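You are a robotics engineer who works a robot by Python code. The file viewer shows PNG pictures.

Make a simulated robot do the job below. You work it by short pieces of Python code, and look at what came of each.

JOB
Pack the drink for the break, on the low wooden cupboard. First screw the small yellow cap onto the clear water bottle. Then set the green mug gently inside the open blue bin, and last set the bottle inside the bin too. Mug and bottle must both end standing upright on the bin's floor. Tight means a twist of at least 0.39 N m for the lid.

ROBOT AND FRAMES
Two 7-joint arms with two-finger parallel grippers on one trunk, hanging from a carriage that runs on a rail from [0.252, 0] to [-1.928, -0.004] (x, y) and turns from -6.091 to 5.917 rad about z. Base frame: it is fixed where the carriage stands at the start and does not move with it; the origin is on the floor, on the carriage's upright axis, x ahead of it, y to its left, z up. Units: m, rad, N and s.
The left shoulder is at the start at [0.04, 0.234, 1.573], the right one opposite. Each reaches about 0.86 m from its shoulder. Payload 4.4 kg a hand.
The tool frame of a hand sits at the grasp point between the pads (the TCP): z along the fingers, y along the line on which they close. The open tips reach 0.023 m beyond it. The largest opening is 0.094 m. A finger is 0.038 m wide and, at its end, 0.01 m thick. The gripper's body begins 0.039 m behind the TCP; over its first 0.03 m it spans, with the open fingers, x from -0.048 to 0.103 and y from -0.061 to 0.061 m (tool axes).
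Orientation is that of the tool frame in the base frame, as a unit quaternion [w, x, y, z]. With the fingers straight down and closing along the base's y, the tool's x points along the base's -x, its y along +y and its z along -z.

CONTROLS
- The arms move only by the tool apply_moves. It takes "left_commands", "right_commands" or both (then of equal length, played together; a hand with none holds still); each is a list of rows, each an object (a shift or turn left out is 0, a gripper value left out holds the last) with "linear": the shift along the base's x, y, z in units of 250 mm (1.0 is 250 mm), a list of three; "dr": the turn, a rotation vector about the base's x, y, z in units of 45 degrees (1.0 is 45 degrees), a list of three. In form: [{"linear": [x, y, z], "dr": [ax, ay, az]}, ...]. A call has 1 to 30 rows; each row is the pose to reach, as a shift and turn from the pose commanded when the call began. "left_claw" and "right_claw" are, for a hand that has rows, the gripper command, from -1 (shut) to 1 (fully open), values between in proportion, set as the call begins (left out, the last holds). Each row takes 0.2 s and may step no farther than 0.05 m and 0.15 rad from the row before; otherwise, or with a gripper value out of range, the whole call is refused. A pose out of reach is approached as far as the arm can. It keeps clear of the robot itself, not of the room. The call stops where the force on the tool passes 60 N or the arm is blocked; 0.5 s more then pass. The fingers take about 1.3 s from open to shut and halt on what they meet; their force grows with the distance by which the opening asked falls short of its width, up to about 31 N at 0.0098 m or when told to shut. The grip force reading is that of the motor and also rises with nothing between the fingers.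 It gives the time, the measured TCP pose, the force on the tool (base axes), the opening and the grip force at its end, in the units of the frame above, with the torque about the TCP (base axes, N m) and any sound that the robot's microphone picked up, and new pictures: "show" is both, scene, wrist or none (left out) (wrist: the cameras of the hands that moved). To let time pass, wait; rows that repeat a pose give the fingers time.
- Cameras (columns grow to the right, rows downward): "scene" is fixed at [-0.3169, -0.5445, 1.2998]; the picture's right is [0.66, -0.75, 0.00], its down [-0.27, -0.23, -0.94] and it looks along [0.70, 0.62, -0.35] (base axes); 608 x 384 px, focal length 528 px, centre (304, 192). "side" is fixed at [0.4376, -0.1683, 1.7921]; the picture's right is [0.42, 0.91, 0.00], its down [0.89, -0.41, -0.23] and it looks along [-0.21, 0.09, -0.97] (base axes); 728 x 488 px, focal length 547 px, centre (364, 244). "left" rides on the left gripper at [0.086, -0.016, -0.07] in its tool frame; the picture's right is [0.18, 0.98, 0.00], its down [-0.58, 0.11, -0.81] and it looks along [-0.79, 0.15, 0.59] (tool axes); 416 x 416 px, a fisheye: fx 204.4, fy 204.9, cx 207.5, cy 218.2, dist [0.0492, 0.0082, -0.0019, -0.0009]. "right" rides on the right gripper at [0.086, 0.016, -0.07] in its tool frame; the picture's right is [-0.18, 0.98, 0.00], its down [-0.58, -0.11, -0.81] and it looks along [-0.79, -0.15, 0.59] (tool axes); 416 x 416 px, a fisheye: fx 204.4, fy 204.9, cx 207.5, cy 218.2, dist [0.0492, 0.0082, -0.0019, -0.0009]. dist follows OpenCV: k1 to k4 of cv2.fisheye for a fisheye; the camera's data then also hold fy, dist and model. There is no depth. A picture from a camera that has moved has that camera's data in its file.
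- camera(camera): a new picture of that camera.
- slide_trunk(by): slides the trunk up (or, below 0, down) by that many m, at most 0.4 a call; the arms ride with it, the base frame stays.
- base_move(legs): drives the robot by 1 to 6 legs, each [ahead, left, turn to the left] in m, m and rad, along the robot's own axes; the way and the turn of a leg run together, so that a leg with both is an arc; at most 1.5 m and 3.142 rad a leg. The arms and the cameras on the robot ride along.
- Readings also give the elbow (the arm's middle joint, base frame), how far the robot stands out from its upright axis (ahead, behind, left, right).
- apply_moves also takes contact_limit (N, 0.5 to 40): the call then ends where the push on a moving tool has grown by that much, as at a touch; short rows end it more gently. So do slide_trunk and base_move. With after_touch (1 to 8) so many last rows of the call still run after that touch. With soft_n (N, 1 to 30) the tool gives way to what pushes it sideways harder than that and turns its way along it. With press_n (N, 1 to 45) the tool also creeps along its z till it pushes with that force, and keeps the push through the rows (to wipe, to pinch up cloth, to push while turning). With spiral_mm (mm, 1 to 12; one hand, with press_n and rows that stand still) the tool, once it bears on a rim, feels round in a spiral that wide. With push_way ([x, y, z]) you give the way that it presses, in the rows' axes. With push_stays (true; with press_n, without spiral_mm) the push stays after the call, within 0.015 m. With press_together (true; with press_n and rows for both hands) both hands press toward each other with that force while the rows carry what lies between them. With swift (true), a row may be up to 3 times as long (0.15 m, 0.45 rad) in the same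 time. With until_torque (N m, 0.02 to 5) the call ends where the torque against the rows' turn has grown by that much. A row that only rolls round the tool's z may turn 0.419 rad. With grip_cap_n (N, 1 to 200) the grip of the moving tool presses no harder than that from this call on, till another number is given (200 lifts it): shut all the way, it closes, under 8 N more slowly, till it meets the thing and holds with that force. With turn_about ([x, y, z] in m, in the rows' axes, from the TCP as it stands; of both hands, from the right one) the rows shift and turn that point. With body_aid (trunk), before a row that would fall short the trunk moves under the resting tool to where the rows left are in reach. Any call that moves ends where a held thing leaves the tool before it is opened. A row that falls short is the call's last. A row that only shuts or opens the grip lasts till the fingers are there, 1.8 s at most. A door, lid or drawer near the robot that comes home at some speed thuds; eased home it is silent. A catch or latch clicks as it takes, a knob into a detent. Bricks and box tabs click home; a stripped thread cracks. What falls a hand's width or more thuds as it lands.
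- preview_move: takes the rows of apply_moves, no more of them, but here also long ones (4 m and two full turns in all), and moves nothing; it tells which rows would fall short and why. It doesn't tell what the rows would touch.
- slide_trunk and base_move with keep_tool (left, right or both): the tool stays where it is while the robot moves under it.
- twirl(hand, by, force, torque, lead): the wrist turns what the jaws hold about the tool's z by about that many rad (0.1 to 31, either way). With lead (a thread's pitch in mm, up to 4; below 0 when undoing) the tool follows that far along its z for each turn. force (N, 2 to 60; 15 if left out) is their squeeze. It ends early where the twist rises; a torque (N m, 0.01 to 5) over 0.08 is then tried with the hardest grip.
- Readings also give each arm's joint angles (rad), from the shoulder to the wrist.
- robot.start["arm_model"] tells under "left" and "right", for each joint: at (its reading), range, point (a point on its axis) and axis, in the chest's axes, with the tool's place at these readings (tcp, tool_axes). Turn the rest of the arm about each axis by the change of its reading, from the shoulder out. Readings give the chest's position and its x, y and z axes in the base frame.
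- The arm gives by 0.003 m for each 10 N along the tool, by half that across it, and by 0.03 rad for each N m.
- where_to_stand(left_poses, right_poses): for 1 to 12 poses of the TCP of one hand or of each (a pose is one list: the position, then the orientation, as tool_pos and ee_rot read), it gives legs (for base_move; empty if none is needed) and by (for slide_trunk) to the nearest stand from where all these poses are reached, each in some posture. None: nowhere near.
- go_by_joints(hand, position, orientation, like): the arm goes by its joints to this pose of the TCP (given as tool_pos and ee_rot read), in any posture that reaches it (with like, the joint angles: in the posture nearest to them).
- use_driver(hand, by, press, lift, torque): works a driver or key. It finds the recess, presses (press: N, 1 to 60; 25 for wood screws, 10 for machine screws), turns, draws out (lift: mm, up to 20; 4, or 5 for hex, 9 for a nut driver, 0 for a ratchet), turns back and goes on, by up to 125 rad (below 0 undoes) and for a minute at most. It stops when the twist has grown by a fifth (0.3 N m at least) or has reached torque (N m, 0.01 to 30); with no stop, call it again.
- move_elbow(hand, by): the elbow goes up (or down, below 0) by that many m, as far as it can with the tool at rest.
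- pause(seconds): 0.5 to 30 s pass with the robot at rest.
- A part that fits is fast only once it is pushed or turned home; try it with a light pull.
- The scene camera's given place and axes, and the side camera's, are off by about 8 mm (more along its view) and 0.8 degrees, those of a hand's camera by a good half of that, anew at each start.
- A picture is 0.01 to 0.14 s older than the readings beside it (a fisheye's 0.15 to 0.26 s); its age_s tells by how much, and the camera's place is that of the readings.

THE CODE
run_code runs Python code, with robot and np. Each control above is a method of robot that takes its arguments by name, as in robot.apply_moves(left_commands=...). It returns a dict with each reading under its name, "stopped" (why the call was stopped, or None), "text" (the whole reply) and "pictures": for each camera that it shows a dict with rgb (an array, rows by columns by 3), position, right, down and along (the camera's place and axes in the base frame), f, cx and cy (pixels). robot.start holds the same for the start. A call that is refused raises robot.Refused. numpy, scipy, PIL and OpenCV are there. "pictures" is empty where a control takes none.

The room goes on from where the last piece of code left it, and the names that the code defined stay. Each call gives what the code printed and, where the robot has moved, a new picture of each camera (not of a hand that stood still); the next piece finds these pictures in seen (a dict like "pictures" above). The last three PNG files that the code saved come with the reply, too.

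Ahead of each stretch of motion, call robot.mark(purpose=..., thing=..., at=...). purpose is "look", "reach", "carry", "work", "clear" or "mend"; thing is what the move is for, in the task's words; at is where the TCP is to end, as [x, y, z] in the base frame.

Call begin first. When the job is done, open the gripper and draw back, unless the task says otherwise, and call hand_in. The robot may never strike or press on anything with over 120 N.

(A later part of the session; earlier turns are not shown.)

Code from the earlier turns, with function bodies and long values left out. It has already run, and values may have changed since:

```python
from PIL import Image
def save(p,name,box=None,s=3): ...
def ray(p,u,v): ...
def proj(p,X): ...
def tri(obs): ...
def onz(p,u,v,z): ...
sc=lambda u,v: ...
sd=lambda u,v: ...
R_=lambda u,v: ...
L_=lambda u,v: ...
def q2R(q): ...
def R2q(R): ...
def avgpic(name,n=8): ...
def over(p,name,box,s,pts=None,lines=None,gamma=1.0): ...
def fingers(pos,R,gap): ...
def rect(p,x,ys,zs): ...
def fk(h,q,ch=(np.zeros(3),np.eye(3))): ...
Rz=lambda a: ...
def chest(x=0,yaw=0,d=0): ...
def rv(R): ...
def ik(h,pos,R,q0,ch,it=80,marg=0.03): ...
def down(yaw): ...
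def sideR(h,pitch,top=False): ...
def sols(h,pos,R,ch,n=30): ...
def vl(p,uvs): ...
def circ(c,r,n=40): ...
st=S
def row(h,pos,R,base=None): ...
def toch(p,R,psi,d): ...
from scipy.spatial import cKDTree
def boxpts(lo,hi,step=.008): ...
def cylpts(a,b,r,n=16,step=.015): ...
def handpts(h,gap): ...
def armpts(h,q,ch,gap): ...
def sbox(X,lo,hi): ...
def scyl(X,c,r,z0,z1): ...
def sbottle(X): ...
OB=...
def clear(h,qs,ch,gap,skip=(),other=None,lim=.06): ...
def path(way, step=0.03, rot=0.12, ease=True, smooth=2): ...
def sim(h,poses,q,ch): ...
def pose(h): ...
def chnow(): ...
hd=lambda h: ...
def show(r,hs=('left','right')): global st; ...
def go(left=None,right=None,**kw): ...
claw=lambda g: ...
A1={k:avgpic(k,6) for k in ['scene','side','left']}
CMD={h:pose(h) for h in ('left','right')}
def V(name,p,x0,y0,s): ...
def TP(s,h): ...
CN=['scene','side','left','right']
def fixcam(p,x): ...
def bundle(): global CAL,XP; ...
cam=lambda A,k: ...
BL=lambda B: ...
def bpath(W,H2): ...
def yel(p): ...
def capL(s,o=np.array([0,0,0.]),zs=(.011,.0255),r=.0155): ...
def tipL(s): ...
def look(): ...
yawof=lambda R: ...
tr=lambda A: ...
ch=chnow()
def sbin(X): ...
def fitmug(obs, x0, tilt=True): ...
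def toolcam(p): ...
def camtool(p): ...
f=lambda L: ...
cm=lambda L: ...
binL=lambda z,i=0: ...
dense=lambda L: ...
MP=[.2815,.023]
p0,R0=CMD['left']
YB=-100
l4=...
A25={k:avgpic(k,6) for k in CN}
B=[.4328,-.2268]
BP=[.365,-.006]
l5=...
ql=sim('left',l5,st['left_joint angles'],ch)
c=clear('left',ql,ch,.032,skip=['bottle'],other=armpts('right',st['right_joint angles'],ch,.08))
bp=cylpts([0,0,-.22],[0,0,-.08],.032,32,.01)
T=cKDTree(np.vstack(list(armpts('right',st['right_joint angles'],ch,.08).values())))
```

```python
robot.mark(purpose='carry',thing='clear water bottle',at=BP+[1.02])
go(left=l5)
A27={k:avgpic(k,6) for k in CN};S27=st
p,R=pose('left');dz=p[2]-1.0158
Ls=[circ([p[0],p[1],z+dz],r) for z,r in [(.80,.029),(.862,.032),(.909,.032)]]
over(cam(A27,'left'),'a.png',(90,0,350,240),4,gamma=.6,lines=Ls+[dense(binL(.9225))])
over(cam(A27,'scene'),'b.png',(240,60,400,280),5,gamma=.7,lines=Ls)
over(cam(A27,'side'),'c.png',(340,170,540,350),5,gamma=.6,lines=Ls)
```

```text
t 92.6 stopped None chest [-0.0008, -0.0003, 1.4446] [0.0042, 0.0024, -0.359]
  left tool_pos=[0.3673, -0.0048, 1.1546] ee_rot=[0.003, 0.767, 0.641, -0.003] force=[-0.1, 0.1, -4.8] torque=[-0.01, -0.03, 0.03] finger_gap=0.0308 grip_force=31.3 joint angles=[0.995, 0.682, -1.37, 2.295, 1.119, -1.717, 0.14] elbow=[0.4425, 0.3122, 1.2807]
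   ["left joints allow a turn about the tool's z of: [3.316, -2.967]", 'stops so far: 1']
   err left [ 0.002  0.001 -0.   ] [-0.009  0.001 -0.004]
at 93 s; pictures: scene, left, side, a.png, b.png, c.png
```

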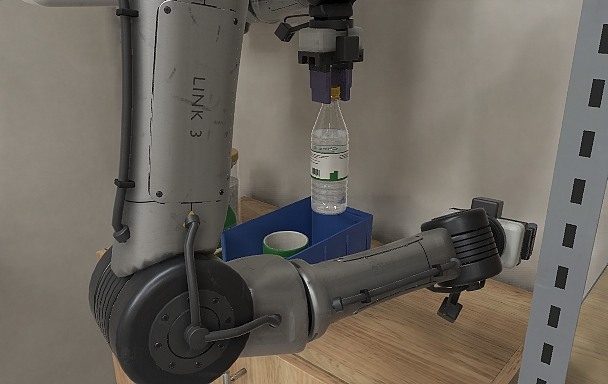

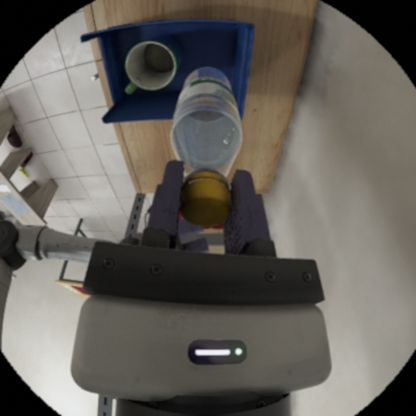

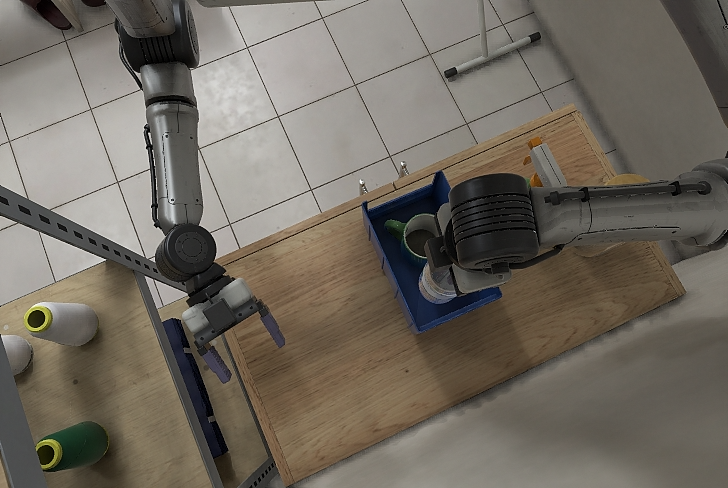

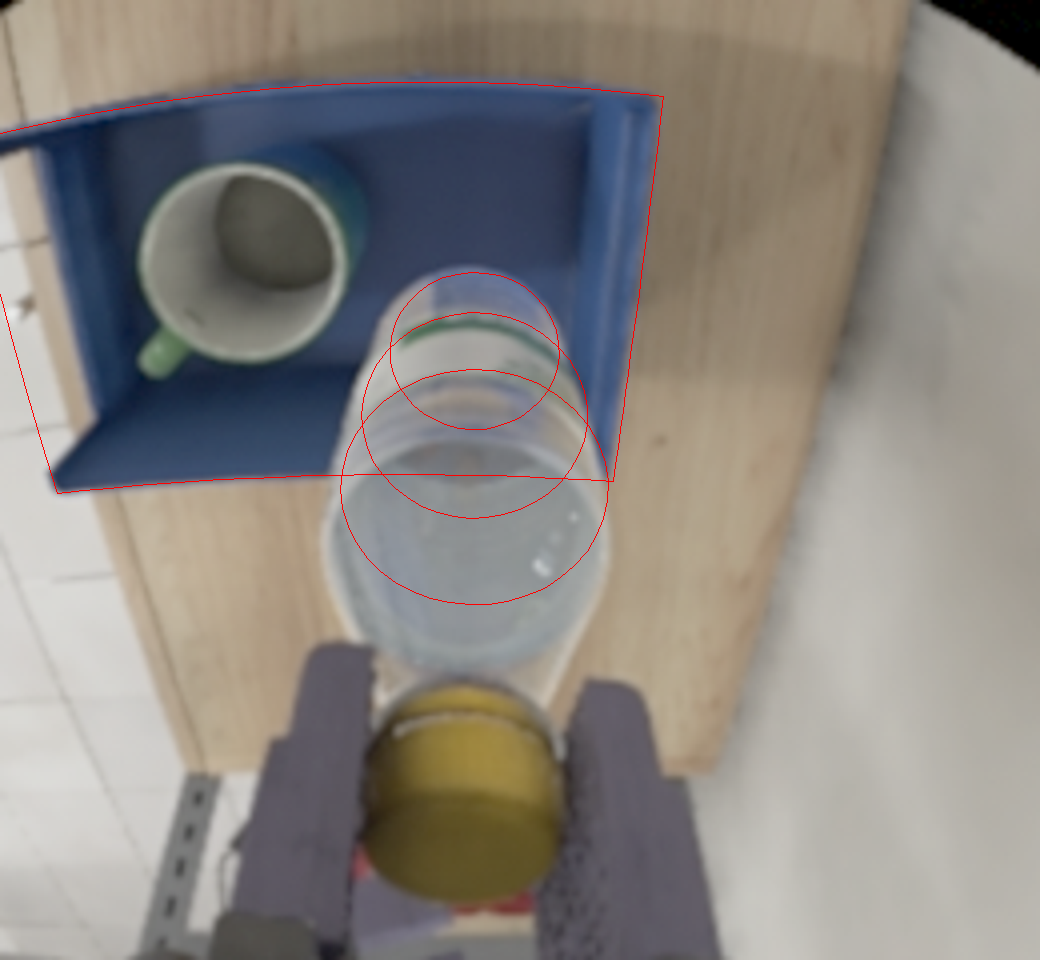

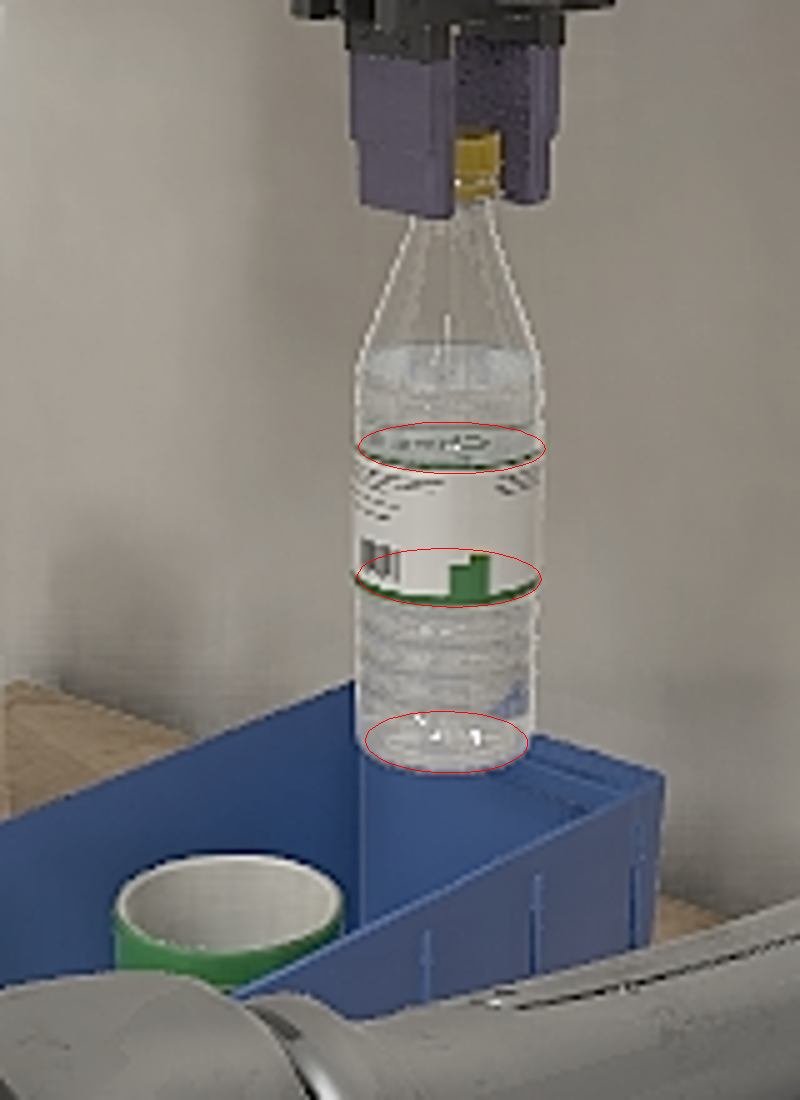

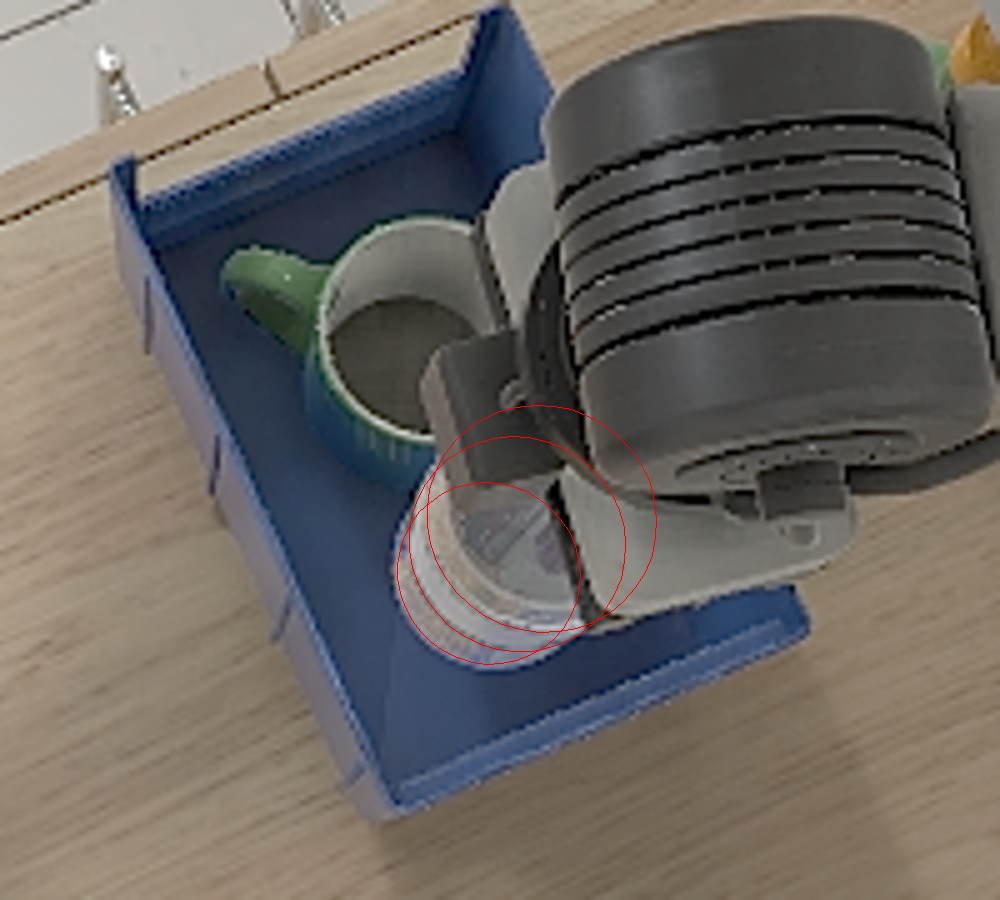

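```python
zs=list(np.linspace(1.155,1.03,21)[1:])+list(np.arange(1.028,1.0115,-.002))
pl=[(np.array(BP+[z]),down(YB)) for z in zs]
print(clear('left',sim('left',pl,st['left_joint angles'],ch),ch,.06,skip=['bottle']))
go(left=pl,contact_limit=4)
p0,R0=CMD['left']
if 1.015<p0[2]<1.025 and st['left_force'][2]<-2:
    go(left=[(p0-[0,0,z],R0) for z in (.0008,.0016)])
```

```text
{'wall': (0.057, 'elbow', 0)}
t 99.5 stopped stopped in row 27 (left hand): the force on the tool changed by as much as was asked; the commanded pose now lies on the row's line, as far along as the tool got chest [-0.0008, -0.0004, 1.4446] [0.0042, 0.0024, -0.359]
  left tool_pos=[0.3664, -0.0057, 1.0204] ee_rot=[0.003, 0.767, 0.642, -0.002] force=[-0.2, 0.7, -2.2] torque=[0.01, -0.03, 0.0] finger_gap=0.0308 grip_force=30.8 joint angles=[0.805, 0.658, -1.504, 2.058, 0.845, -1.491, 0.017] elbow=[0.405, 0.3172, 1.2281]
   ["left joints allow a turn about the tool's z of: [3.491, -4.189]", 'stops so far: 1', "stopped in row 27 (left hand): the force on the tool changed by as much as was asked; the commanded pose now lies on the row's line, as far along as the tool got"]
   err left [0.001 0.    0.008] [-0.007 -0.001 -0.002]
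t 100.1 stopped None chest [-0.0005, -0.0003, 1.4447] [0.0042, 0.0024, -0.359]
  left tool_pos=[0.3659, -0.0062, 1.0203] ee_rot=[0.004, 0.767, 0.641, -0.002] force=[0.3, 0.4, 2.4] torque=[0.03, 0.01, -0.02] finger_gap=0.0308 grip_force=31.4 joint angles=[0.805, 0.656, -1.504, 2.058, 0.843, -1.491, 0.019] elbow=[0.4034, 0.3171, 1.2261]
   ["left joints allow a turn about the tool's z of: [3.491, -4.189]", 'stops so far: 1']
   err left [-0.001 -0.001  0.002] [-0.002 -0.001 -0.002]
at 100 s; pictures: scene, left, side
```

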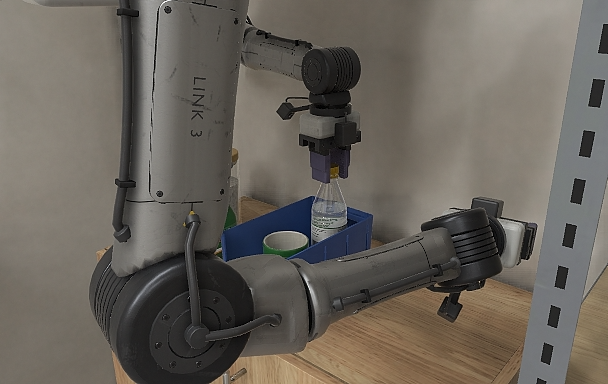

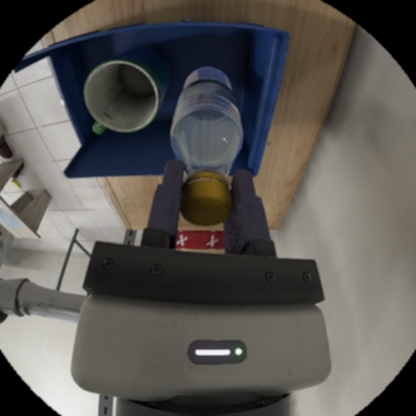

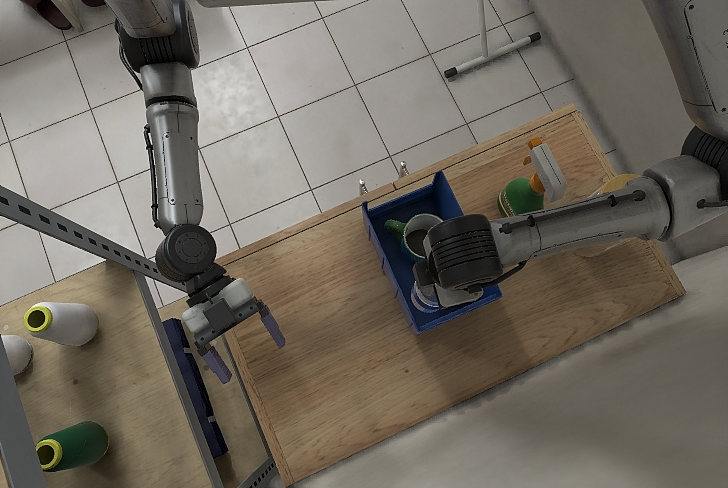

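```python
p0,R0=CMD['left']
pl=[(p0,R0)]*4+path([(p0,R0),(BP+[1.15],R0)],.022)
robot.mark(purpose='clear',thing='clear water bottle',at=BP+[1.15])
go(left=pl,left_claw=1)
A30={k:avgpic(k,6) for k in CN}
Ls=[circ([.366,-.0055,z+.0045],r) for z,r in [(.909,.032),(1.016,.0158)]]+[circ(MP+[.8965],.040),binL(.9225)]
over(cam(A30,'scene'),'a.png',(210,140,400,290),6,gamma=.8,lines=Ls)
Image.fromarray(np.hstack([over(A['side'],None,(340,110,690,350),2,gamma=.7) for A in (A1,A30)])).save('b.png')
over(A30['left'],'c.png',(70,0,290,180),5,gamma=.7)
```

```text
t 104.4 stopped None chest [-0.0007, -0.0004, 1.4446] [0.0042, 0.0024, -0.359]
  left tool_pos=[0.3644, -0.0068, 1.1494] ee_rot=[0.004, 0.766, 0.642, -0.002] force=[-1.0, -0.3, 0.6] torque=[0.01, 0.01, 0.0] finger_gap=0.0939 grip_force=0.1 joint angles=[0.967, 0.67, -1.358, 2.286, 1.096, -1.728, 0.134] elbow=[0.4371, 0.3084, 1.272]
   ["left joints allow a turn about the tool's z of: [3.316, -2.967]", 'stops so far: 1']
   err left [-0.001 -0.001 -0.001] [-0.002 -0.001  0.001]
at 104 s; pictures: scene, left, side, a.png, b.png, c.png
```

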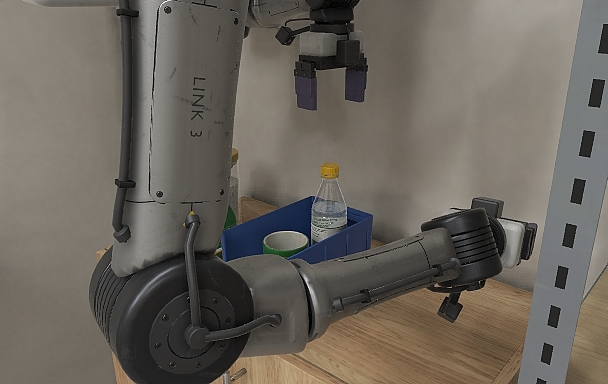

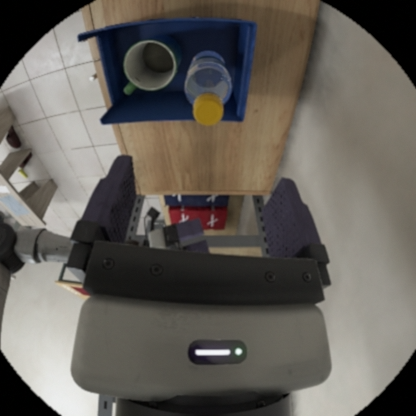

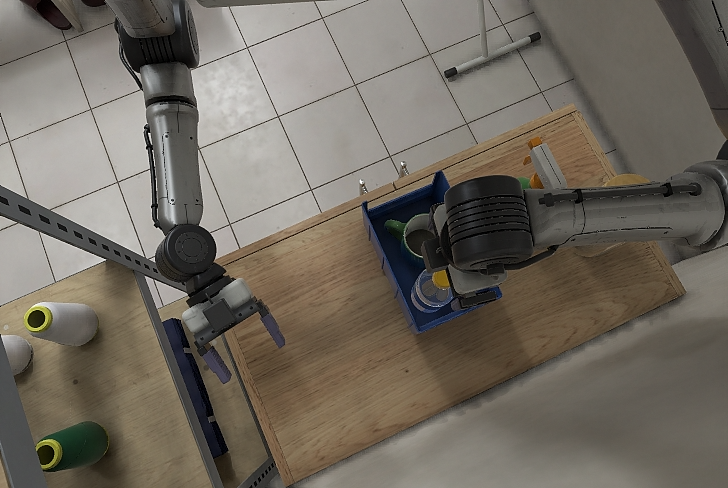

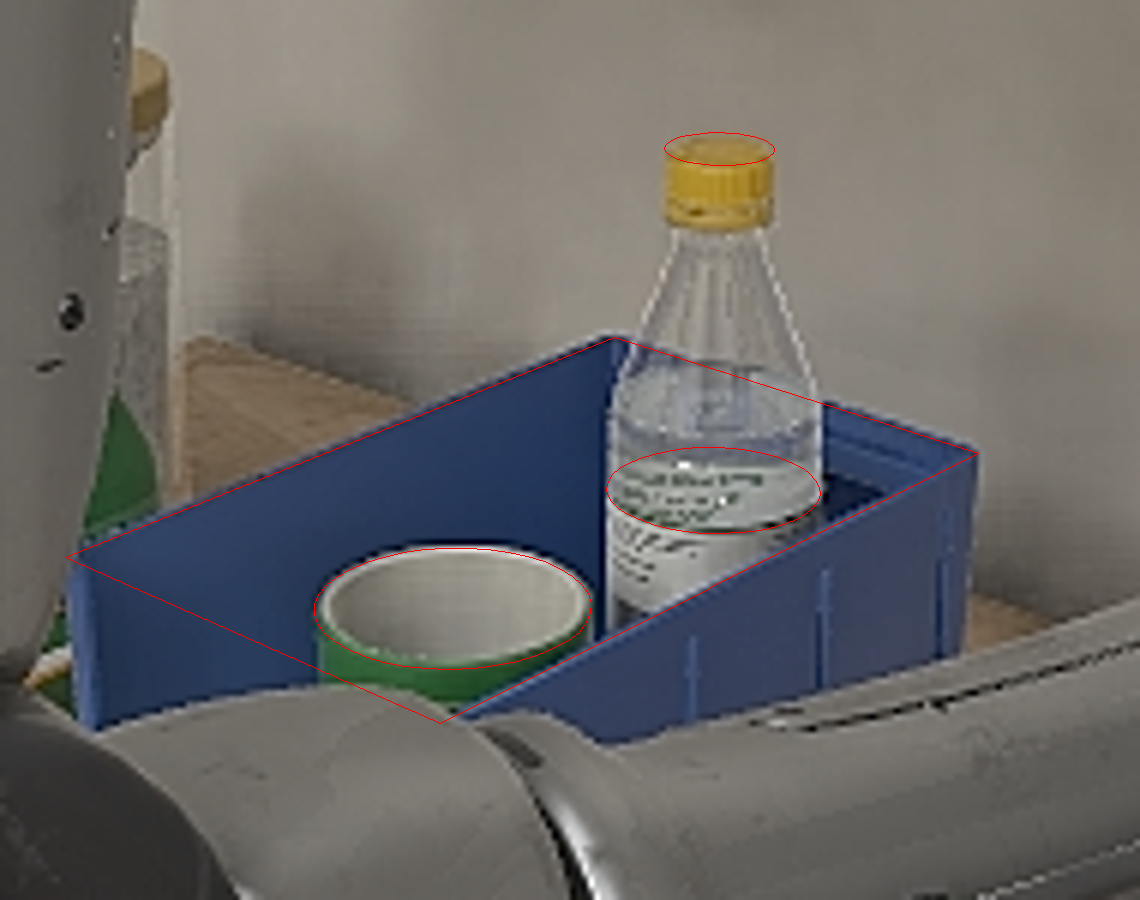

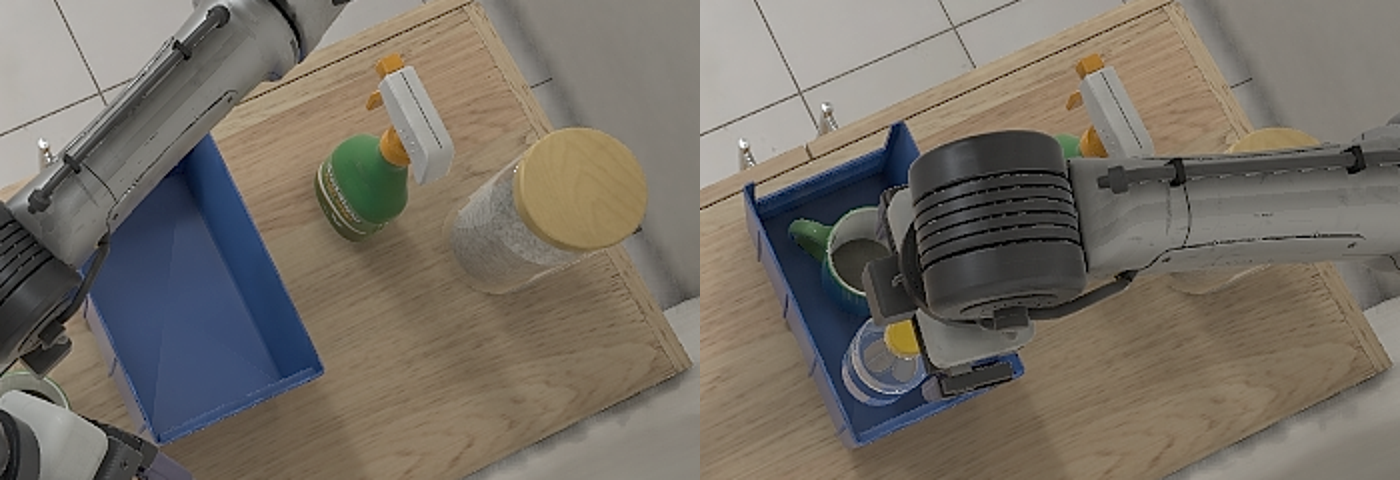

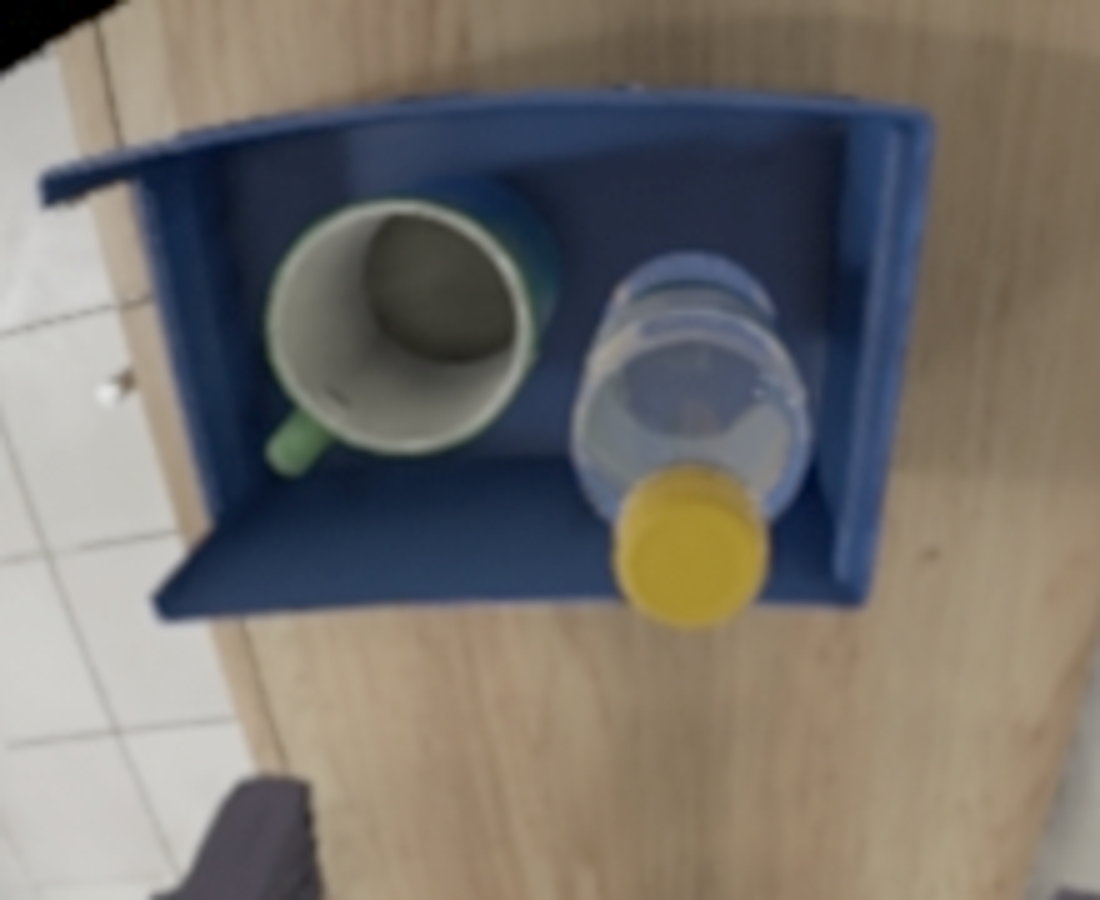

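Request:
hand_in()

```text
Handed in.
```

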